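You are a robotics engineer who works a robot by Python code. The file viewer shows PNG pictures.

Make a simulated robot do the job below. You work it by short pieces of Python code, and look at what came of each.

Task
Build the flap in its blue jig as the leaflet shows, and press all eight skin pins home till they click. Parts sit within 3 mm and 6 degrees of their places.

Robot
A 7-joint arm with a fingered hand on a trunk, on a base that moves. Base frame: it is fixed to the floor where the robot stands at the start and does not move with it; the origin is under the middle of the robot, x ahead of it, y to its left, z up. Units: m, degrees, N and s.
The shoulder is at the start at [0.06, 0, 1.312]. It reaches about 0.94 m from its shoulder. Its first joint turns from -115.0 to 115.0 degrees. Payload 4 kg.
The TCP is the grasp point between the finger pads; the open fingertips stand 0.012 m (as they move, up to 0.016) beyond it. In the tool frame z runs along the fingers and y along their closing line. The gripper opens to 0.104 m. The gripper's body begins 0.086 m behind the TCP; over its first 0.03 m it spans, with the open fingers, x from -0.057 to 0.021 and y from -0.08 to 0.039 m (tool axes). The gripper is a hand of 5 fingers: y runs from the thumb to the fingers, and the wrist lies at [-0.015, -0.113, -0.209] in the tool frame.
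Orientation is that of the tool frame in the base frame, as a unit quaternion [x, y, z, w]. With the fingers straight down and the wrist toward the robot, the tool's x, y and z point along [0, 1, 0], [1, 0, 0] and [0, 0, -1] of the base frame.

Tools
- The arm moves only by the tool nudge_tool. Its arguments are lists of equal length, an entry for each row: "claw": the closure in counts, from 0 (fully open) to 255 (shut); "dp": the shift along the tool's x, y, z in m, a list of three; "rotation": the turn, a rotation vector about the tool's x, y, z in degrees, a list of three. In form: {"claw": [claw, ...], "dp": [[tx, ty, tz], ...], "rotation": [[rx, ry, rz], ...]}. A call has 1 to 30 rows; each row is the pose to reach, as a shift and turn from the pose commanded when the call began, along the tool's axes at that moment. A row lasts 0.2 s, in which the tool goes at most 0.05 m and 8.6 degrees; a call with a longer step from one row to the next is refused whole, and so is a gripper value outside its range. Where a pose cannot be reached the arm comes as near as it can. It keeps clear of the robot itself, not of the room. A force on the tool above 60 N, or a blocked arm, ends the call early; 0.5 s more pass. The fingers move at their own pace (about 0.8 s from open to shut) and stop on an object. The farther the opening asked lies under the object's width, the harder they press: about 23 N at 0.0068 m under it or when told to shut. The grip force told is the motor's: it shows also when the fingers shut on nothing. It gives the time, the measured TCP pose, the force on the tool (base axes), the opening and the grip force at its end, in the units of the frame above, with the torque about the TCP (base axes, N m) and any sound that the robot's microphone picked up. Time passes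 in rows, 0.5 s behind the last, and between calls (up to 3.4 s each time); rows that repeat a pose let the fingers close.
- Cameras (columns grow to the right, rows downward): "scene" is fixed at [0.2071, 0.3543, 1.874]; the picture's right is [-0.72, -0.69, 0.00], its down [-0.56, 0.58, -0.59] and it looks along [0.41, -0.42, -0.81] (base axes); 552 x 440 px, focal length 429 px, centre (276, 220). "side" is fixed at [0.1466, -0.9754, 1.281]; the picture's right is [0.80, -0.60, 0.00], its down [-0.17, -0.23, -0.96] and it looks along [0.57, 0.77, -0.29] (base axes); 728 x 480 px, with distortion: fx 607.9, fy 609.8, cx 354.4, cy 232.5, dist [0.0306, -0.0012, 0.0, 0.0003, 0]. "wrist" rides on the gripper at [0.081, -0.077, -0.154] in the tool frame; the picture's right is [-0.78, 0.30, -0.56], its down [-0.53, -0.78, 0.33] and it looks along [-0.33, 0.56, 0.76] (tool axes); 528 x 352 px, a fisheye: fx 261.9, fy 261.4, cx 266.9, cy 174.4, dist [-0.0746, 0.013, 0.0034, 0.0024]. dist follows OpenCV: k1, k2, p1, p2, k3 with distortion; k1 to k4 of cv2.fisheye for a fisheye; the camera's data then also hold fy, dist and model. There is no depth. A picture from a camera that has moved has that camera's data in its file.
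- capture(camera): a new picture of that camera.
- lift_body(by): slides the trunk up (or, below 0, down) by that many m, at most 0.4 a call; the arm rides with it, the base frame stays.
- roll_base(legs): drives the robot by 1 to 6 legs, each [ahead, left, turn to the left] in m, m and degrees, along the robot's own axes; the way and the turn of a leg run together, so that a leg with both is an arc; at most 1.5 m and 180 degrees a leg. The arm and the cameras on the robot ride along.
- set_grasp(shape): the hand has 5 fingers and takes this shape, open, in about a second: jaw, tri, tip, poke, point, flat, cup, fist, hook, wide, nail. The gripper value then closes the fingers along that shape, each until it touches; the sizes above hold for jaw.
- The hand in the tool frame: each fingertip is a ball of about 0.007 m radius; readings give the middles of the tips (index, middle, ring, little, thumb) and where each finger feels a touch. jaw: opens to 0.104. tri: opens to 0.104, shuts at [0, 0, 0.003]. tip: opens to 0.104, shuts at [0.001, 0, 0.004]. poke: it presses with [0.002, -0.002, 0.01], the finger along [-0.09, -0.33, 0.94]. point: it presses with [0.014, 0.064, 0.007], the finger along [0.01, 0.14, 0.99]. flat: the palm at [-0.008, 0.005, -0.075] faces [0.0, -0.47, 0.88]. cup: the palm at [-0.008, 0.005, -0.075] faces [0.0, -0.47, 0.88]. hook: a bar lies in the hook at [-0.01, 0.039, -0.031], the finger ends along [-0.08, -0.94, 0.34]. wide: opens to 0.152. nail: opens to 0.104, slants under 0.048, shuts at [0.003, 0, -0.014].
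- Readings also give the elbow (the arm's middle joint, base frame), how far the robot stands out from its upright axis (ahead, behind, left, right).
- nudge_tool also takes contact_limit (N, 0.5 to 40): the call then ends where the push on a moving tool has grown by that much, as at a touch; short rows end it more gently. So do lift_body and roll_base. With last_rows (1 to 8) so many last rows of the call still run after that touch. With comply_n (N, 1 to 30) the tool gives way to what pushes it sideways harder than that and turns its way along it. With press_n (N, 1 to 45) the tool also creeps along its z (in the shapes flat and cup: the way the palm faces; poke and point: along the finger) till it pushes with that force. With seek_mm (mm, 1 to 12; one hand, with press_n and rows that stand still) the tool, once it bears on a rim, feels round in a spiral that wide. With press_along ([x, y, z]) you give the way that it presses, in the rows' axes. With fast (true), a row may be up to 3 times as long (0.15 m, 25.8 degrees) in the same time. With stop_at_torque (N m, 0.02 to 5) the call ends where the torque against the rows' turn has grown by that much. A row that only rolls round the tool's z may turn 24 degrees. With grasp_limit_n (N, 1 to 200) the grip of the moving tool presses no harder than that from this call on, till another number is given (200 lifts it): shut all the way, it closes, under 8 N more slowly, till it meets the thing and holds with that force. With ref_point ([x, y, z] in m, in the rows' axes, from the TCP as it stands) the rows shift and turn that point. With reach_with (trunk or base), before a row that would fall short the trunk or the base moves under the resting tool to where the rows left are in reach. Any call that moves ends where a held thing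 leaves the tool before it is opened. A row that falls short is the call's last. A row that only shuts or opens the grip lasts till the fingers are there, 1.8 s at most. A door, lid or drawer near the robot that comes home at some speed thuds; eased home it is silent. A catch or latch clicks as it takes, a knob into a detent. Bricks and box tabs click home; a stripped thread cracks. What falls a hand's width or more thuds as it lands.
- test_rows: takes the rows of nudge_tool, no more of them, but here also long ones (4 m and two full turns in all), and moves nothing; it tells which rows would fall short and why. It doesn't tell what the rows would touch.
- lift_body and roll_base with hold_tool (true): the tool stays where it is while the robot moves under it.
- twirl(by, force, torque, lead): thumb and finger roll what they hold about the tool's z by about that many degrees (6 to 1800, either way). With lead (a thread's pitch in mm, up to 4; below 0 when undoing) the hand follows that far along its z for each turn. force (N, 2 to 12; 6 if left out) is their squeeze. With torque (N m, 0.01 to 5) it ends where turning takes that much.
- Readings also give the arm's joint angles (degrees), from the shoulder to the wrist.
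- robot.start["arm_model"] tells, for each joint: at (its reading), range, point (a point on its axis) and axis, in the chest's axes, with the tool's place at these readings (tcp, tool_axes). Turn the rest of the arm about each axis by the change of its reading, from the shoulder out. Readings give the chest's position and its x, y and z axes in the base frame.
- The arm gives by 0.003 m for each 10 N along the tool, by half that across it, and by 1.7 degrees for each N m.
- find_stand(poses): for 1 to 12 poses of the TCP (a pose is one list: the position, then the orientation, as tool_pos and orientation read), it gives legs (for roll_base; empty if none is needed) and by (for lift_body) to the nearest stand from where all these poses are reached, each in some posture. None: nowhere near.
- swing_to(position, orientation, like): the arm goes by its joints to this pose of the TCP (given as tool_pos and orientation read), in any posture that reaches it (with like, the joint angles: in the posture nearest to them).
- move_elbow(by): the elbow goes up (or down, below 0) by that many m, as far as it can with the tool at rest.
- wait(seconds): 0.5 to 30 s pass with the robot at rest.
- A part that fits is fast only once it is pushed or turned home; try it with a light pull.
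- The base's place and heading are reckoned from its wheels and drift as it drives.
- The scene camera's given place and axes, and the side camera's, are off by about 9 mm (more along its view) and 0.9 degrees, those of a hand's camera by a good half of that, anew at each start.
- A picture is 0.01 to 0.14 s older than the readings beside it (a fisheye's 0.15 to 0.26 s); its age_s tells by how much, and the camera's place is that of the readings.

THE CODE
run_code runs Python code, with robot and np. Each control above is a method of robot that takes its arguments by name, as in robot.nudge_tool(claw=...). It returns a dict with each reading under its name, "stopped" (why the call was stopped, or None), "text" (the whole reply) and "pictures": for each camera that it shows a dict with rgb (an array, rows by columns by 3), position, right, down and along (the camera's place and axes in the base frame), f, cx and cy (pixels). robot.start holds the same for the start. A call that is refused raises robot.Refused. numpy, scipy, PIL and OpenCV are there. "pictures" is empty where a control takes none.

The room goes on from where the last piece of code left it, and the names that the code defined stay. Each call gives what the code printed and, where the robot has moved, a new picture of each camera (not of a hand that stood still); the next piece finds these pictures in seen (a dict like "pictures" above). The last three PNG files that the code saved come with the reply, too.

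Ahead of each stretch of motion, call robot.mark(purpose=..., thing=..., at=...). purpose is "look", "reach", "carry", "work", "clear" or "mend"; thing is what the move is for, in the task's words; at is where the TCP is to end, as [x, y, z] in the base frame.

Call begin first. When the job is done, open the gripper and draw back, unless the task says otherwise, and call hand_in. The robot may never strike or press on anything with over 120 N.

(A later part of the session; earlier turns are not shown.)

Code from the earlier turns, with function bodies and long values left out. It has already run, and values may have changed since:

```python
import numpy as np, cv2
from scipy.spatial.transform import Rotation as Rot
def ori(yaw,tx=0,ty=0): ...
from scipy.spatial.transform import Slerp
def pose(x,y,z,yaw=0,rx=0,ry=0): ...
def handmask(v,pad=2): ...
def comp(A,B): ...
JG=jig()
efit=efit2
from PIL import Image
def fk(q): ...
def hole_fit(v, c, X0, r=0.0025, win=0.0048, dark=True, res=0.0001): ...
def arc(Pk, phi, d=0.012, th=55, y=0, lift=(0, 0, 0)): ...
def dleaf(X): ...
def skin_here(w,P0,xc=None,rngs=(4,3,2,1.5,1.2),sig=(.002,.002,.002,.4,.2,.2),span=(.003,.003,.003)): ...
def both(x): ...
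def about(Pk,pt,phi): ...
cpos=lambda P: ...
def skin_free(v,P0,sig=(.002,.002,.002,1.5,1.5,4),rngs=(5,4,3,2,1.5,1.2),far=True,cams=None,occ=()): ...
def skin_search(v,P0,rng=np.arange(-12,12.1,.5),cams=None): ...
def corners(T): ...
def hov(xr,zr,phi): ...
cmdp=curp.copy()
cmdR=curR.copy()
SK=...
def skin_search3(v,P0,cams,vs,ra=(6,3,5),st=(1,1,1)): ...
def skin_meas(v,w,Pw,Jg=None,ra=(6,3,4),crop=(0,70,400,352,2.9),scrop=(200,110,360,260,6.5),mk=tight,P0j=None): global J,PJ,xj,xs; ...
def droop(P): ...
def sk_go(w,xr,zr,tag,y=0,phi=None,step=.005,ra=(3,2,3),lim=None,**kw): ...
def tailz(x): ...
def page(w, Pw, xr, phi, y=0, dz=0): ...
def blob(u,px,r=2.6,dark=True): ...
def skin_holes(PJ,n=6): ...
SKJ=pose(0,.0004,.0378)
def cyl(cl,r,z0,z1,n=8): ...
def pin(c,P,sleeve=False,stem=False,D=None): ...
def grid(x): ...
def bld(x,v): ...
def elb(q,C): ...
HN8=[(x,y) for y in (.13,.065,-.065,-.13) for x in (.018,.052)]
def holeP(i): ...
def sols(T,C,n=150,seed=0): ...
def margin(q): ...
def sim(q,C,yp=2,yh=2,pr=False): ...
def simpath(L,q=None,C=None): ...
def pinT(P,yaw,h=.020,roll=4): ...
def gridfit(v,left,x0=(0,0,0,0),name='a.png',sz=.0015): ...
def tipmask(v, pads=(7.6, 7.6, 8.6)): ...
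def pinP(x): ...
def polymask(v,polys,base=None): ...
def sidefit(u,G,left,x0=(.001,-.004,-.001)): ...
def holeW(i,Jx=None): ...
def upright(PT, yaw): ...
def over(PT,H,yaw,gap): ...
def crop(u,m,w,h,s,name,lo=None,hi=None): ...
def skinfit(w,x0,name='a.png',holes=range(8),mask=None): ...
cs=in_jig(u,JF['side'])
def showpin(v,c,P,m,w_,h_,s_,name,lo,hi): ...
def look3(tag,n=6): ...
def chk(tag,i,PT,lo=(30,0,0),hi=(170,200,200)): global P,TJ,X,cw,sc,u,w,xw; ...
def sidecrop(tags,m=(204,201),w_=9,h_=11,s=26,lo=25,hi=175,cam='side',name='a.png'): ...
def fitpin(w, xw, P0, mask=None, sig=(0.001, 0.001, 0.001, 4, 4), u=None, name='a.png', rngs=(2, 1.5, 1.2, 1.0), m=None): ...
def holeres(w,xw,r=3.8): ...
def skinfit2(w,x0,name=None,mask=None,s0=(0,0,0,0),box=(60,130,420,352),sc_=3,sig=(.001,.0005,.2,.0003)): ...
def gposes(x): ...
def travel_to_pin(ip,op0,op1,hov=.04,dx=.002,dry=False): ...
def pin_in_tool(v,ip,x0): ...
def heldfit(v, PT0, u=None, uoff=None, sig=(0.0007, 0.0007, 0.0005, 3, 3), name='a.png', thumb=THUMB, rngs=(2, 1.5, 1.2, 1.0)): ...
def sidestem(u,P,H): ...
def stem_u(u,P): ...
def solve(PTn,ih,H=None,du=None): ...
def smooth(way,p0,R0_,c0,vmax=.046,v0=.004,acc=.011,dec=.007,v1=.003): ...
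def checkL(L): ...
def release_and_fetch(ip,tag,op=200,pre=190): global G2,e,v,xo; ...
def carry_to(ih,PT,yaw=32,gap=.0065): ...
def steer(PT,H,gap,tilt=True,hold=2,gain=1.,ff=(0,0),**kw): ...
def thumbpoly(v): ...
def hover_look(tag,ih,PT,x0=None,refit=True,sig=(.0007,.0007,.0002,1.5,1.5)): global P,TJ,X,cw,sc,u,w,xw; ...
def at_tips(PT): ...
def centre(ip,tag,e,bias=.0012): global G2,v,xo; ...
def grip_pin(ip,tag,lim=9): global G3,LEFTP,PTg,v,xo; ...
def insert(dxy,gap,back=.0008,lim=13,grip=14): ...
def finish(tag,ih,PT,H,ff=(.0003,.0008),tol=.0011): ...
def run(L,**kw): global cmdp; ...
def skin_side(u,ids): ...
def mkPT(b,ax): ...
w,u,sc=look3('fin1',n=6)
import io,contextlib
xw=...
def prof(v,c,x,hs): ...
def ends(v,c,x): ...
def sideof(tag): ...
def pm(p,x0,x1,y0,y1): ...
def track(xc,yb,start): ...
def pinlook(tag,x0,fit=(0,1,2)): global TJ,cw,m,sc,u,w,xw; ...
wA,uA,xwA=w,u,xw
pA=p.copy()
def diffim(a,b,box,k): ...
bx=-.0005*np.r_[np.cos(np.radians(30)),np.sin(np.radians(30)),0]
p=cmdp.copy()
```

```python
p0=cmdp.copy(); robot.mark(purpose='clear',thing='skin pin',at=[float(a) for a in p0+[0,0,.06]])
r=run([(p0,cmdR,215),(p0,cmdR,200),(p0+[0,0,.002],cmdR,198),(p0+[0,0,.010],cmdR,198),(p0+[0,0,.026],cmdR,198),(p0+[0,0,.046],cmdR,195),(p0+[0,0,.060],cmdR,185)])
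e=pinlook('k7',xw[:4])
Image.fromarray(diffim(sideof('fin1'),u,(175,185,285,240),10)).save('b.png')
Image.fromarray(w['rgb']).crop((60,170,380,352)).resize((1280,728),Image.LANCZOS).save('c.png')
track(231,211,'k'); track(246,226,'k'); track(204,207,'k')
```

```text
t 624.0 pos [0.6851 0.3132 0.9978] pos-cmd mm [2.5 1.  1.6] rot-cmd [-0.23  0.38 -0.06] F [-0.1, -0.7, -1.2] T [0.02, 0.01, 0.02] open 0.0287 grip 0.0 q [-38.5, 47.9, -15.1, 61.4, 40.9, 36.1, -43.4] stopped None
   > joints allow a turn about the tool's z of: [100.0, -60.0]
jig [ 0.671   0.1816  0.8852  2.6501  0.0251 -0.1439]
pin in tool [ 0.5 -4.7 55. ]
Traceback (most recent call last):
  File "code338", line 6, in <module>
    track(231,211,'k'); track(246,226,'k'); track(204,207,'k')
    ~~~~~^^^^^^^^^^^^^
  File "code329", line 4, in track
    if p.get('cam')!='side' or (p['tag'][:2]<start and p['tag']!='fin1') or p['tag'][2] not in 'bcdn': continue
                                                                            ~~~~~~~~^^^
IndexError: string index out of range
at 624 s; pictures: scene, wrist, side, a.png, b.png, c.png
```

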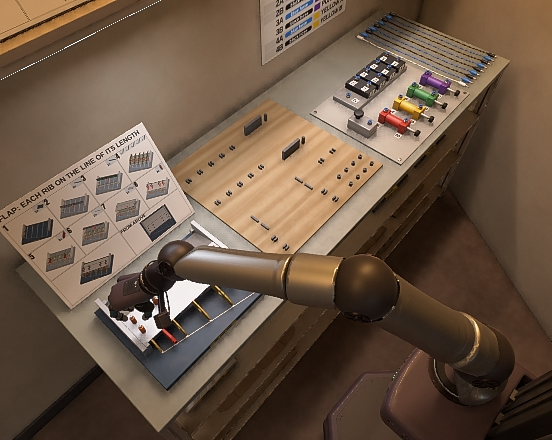

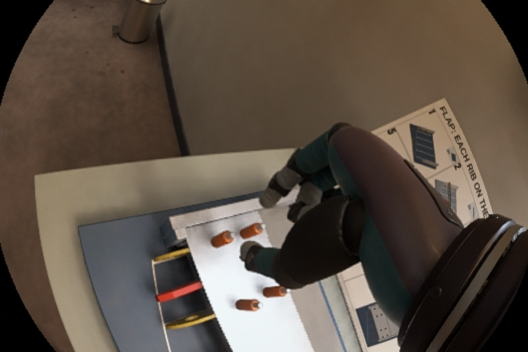

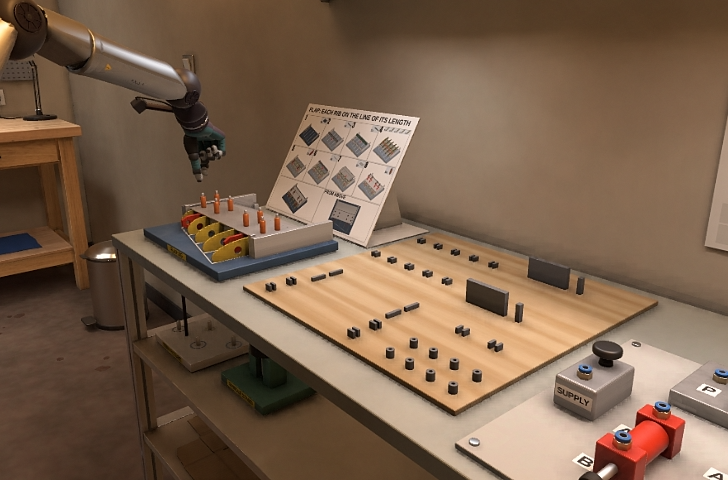

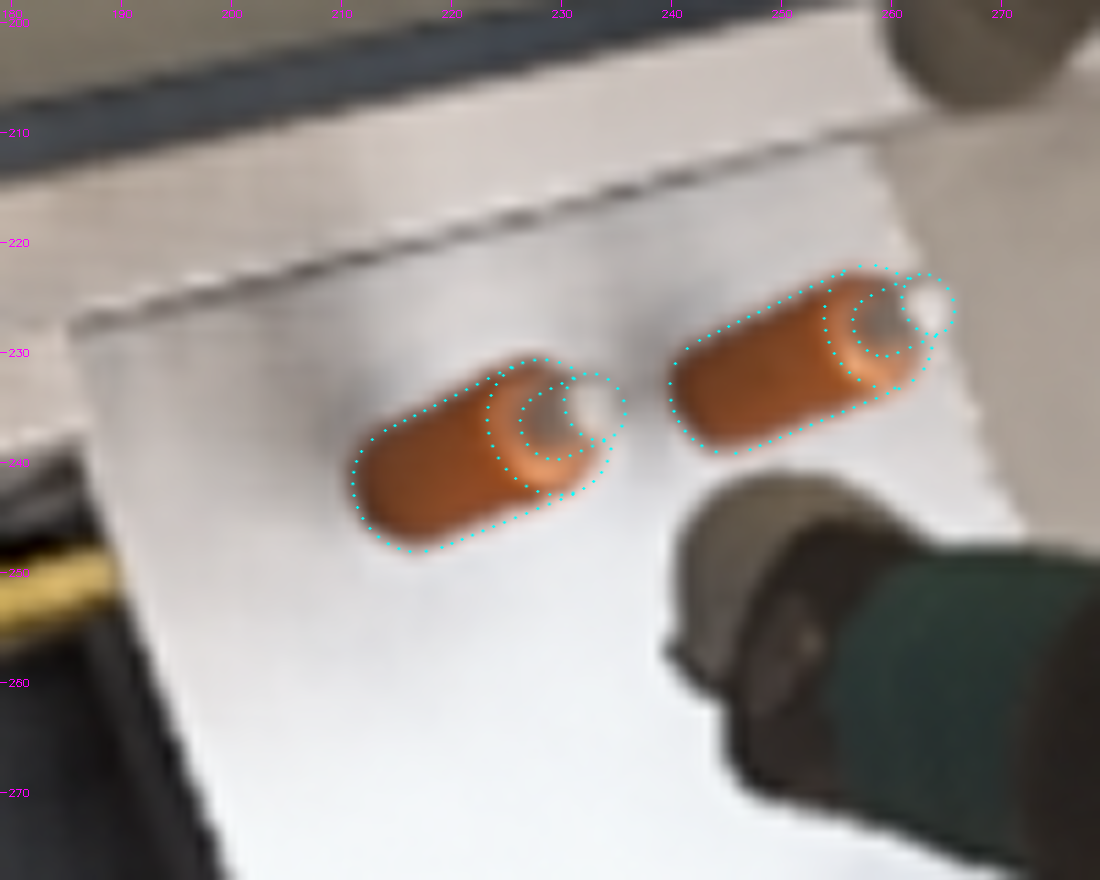

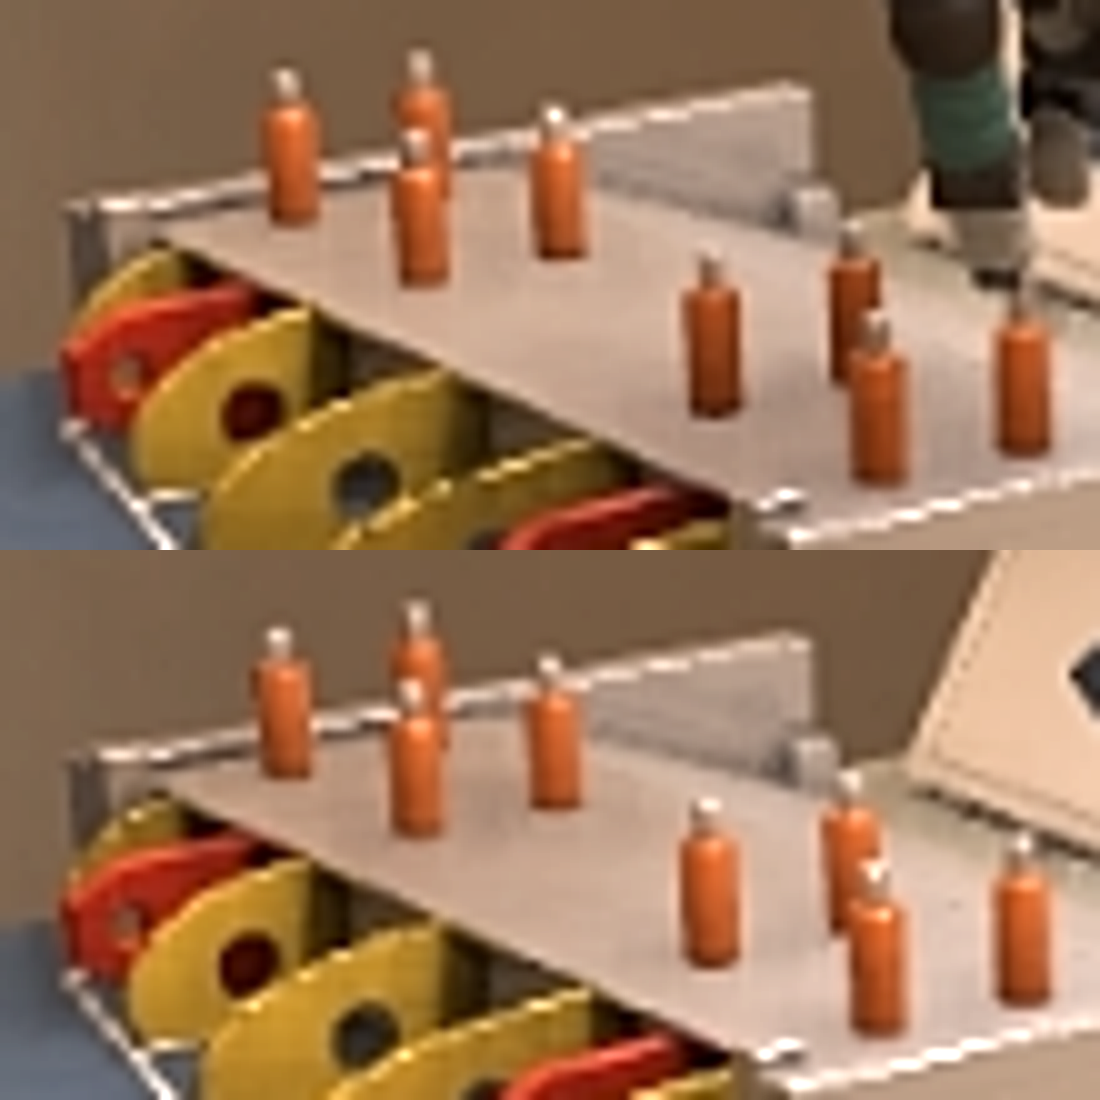

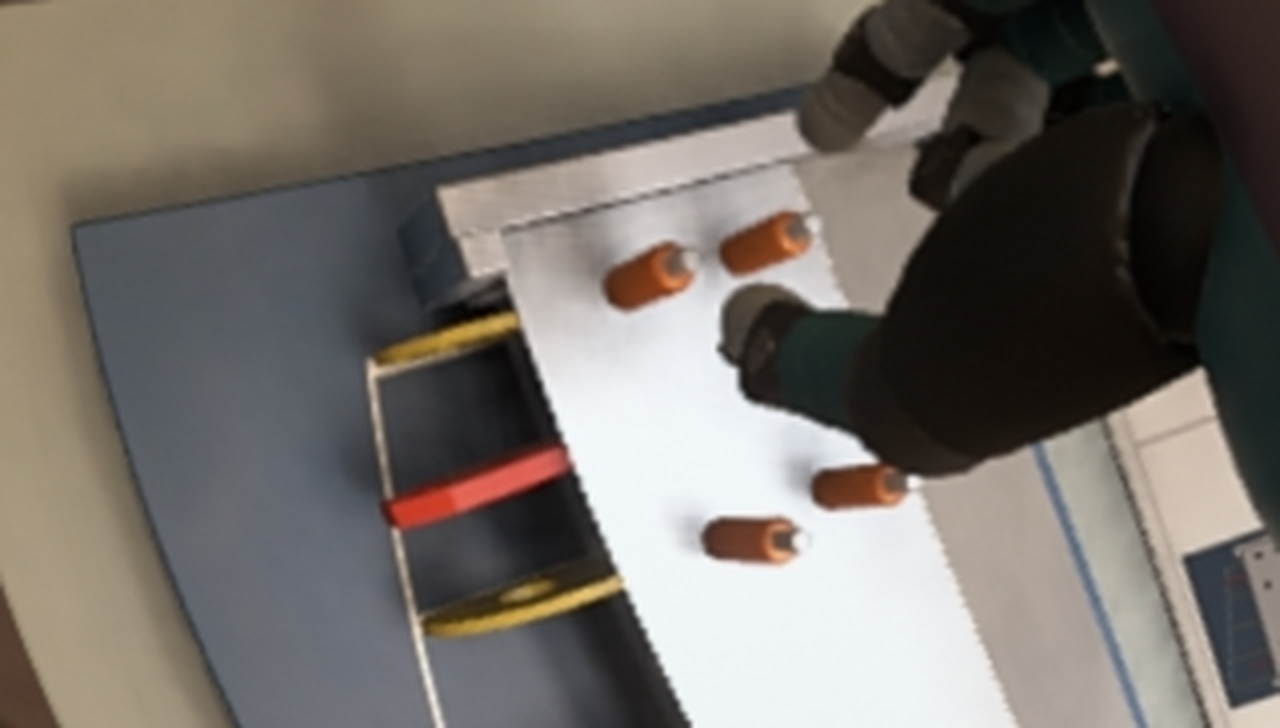

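```python
p0=cmdp.copy(); R1=ori(25,-5.5); sl=Slerp([0,1],Rot.from_matrix([cmdR,R1])); pe=np.array([.60,.10,1.07])
way=[(p0+[-.008,-.015,.03],sl(.1).as_matrix(),150),(np.array([.635,.19,1.062]),sl(.65).as_matrix(),40),(pe,R1,0)]
L=smooth(way,p0,cmdR,185,v0=.01); L+=[L[-1]]*2; checkL(L)
robot.mark(purpose='clear',thing='flap',at=[float(a) for a in pe])
r=run(L)
w,u,sc=look3('fin2',n=8)
Image.fromarray(w['rgb']).resize((1320,880),Image.LANCZOS).save('a.png')
Image.fromarray(u['rgb']).crop((135,170,345,290)).resize((1260,720),Image.LANCZOS).save('b.png')
Image.fromarray(sc['rgb']).crop((85,215,285,395)).resize((1100,990),Image.LANCZOS).save('c.png')
```

```text
13 q end [-46.  16. -33. 100.  31.  27. -30.   0.] min|q6| 27.0 err 0.0 margin 34.0
t 626.7 pos [0.6005 0.0997 1.0693] pos-cmd mm [ 0.5 -0.3 -0.7] rot-cmd [ 0.01  0.1  -0.05] F [0.3, -0.3, 1.0] T [0.0, -0.01, 0.0] open 0.0999 grip 0.0 q [-45.8, 15.9, -32.1, 100.2, 30.5, 26.5, -29.5] stopped None
   > mean force: [-0.25, 0.09, 0.15]
   > joints allow a turn about the tool's z of: [150.0, -140.0]
at 627 s; pictures: scene, wrist, side, a.png, b.png, c.png
```

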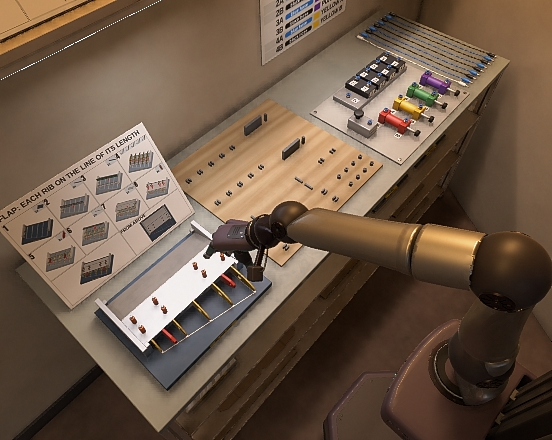

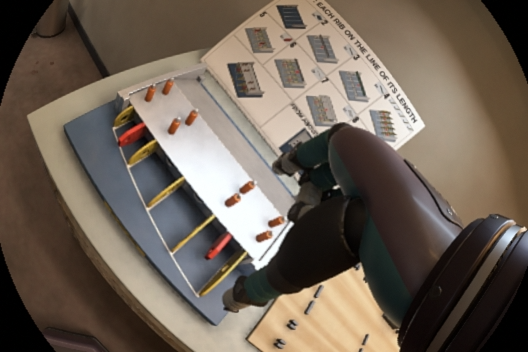

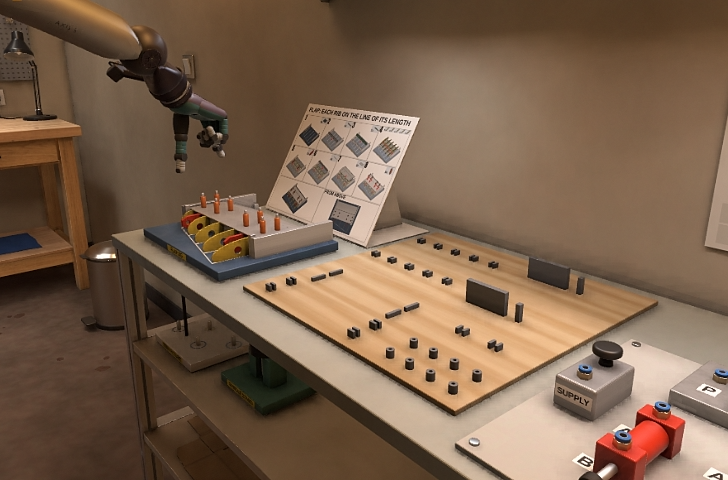

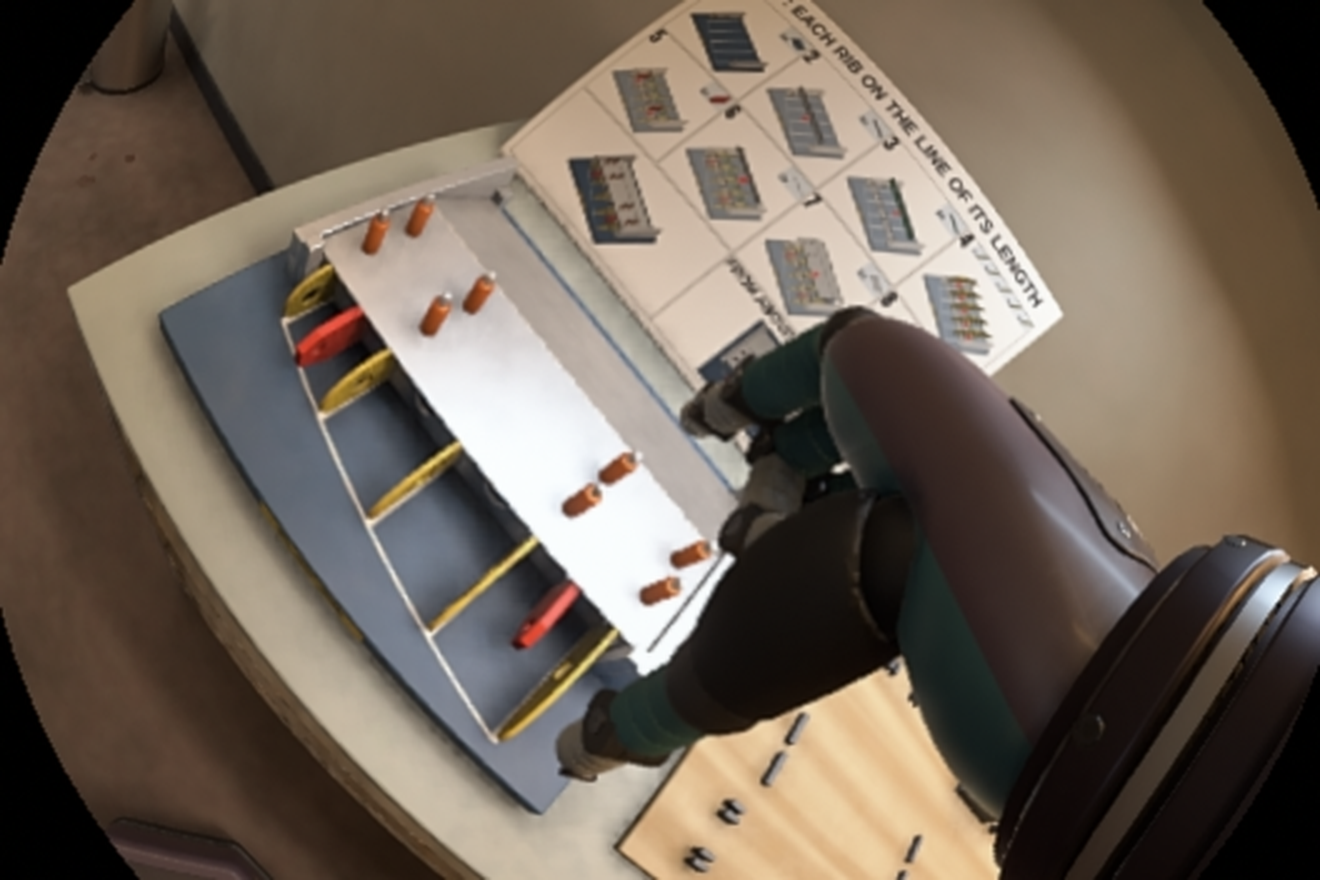

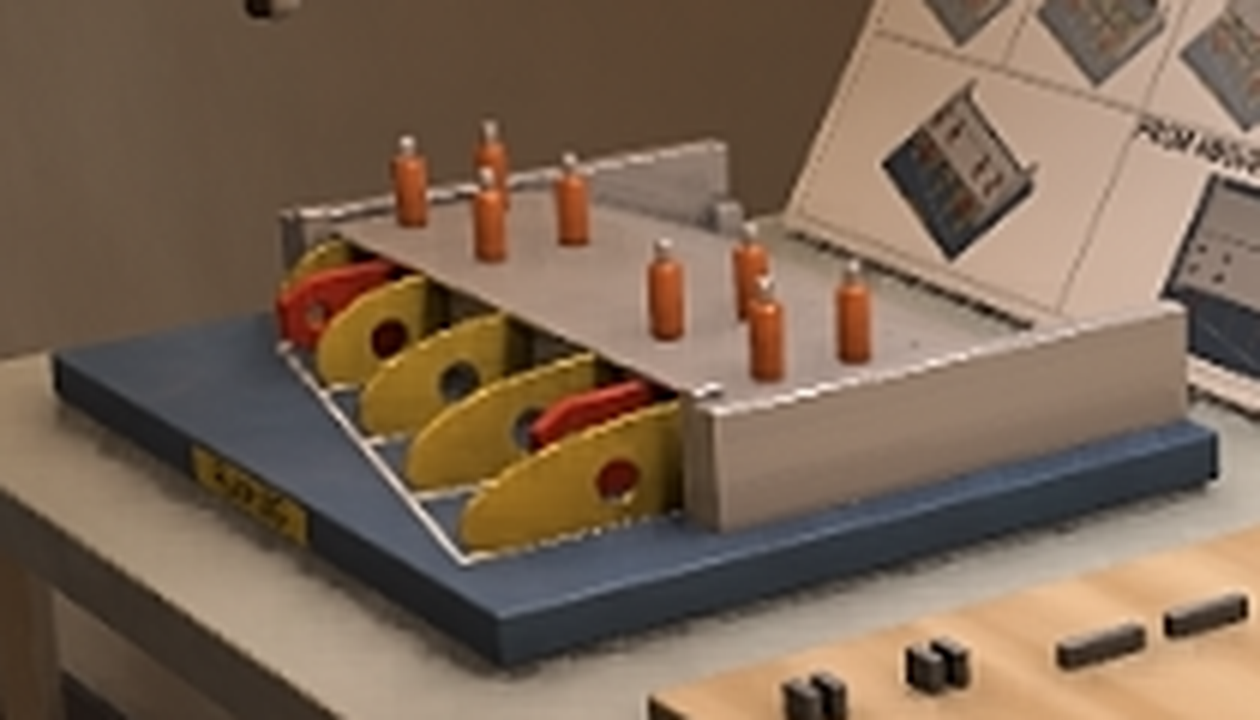

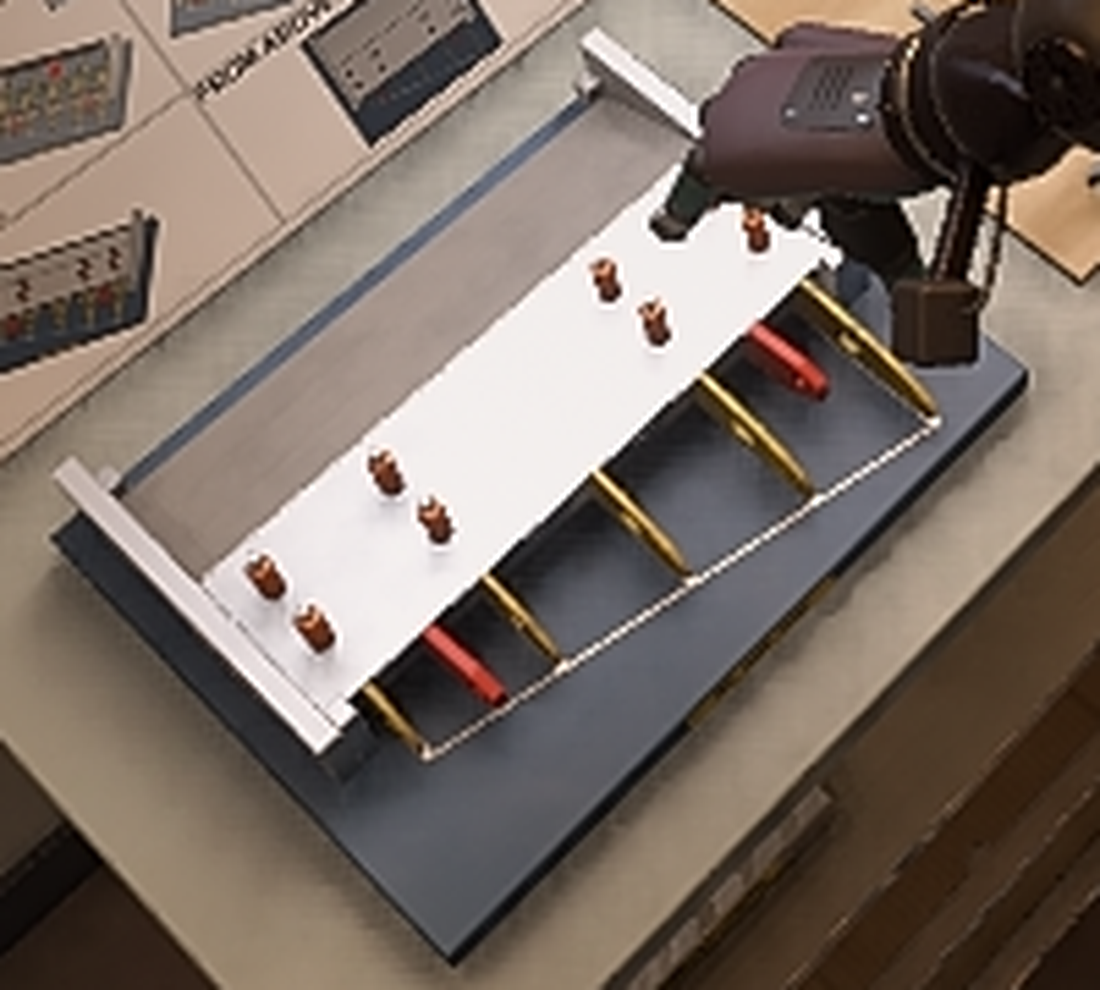

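```python
m=handmask(w)
with contextlib.redirect_stdout(io.StringIO()):
    xw=skinfit(w,xw[:4],name=None,mask=m)
def b(x,v):
    J_=pose(*x[:6]); return [(JG,J_),(SK,comp(J_,comp(pose(x[6],x[7],x[8],x[9]),SKJ)))]
w['mask']=m; x=efit([w],b,np.r_[xw,0,0,0,0],[.002]*3+[.15,.1,.1]+[.002,.002,.0007,.7],names='jx jy jz jyaw rx ry sx sy sz syaw',rngs=(2,1.5,1.2)); w.pop('mask')
print('SKJ',np.round(SKJ[0],4),np.round(Rot.from_matrix(SKJ[1]).as_euler('xyz',degrees=True),2))
for ih in range(8):
    X=[HN8[ih][0],HN8[ih][1],.0378,0,0]; u['mask']=np.zeros(u['rgb'].shape[:2],np.uint8)
    with contextlib.redirect_stdout(io.StringIO()):
        xp=fitpin(w,x[:6],X,mask=m*0,u=u,name=None)
    xe=xp.copy(); xe[2]=.0378; xe[3:]=0
    print(ih,((xp[:2]-X[:2])*1e3).round(1),'lean',xp[3:].round(1),'side ends',[float(a) for a in ends(u,cs,xe)[:2]])
u.pop('mask',None)
s0=robot.start['pictures']
Image.fromarray(np.hstack([s0['scene']['rgb'],sc['rgb']])).resize((1656,660),Image.LANCZOS).save('a.png')
Image.fromarray(np.hstack([s0['side']['rgb'],u['rgb']])).save('b.png')
```

```text
n, mad: [(1561, 0.31)]
jx 0.6697(0.0001), jy 0.1805(0.0001), jz 0.8828(0.0002), jyaw 2.6978(0.0352), rx -0.1017(0.0687), ry 0.1369(0.0511), sx -0.0006(0.0002), sy 0.0001(0.0002), sz -0.0001(0.0003), syaw -0.2270(0.0672)
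SKJ [0.     0.0004 0.0378] [0. 0. 0.]
0 [-0.3  0.3] lean [-1.2  0.6] side ends [0.0, 27.0]
1 [-0.1  0.2] lean [-0.4 -0.1] side ends [12.0, 28.8]
2 [-0.6  0.2] lean [ 0.2 -1.2] side ends [0.0, 25.0]
3 [-0.4  0.1] lean [ 0.3 -1.9] side ends [0.2, 25.6]
4 [-0.2  0.8] lean [-0.4 -0.1] side ends [-0.6, 25.4]
5 [-0.3  0.4] lean [-0.7 -0.8] side ends [12.0, 27.8]
6 [0.1 0.7] lean [-0.4  2.2] side ends [0.6, 24.8]
7 [-0.   0.5] lean [0.8 0. ] side ends [0.4, 25.2]
at 627 s; pictures: a.png, b.png
```

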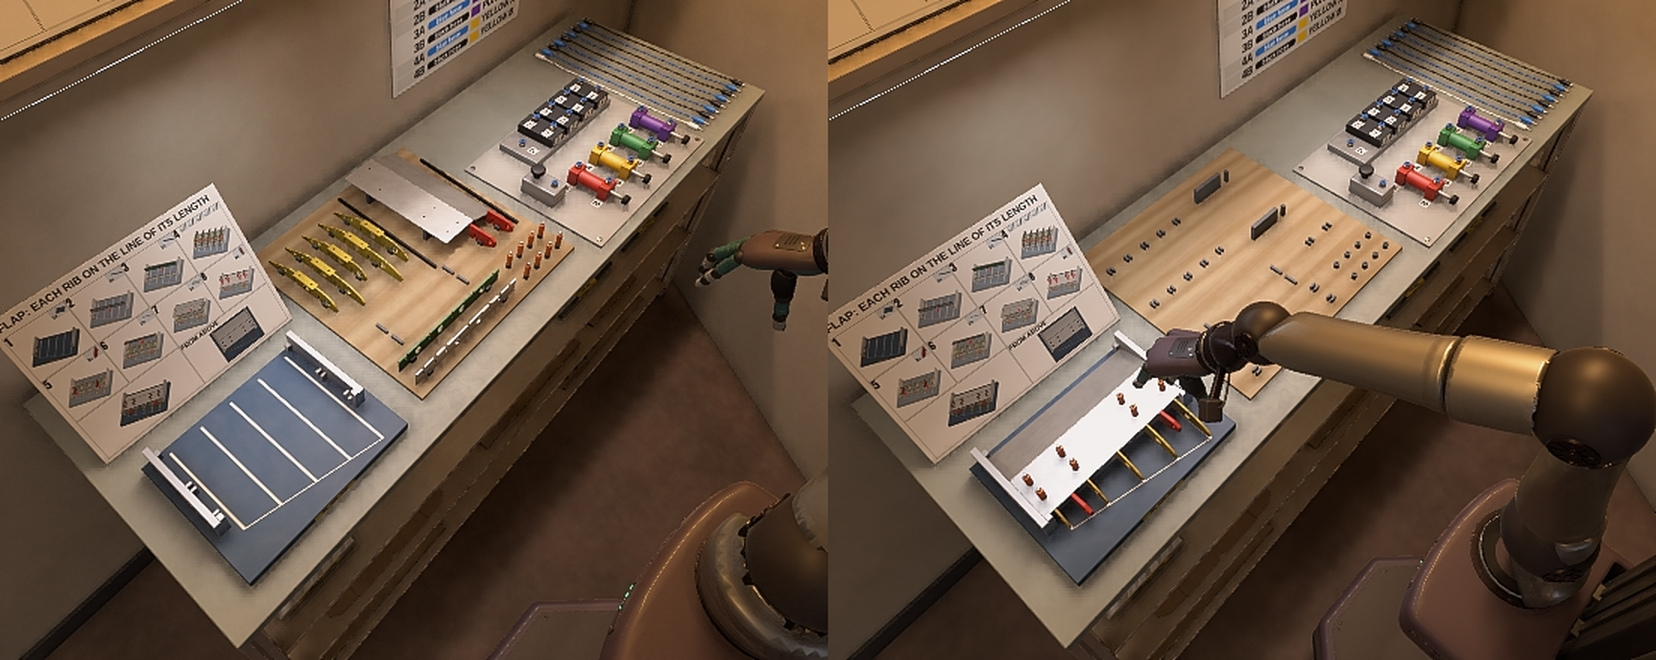

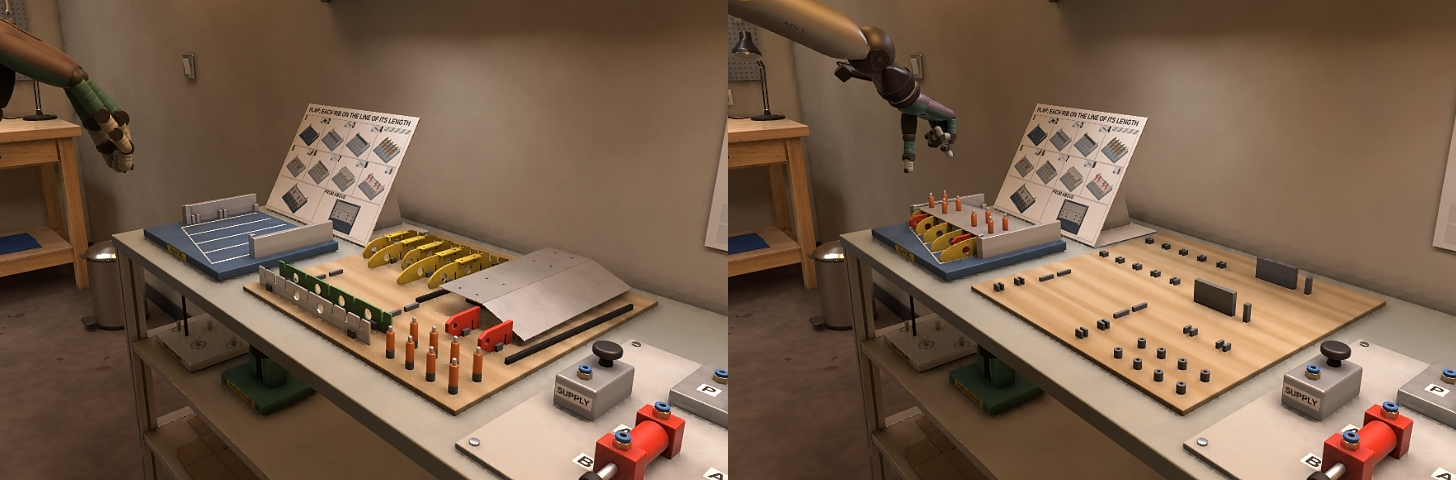

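Request:
hand_in()

```text
Handed in.
```

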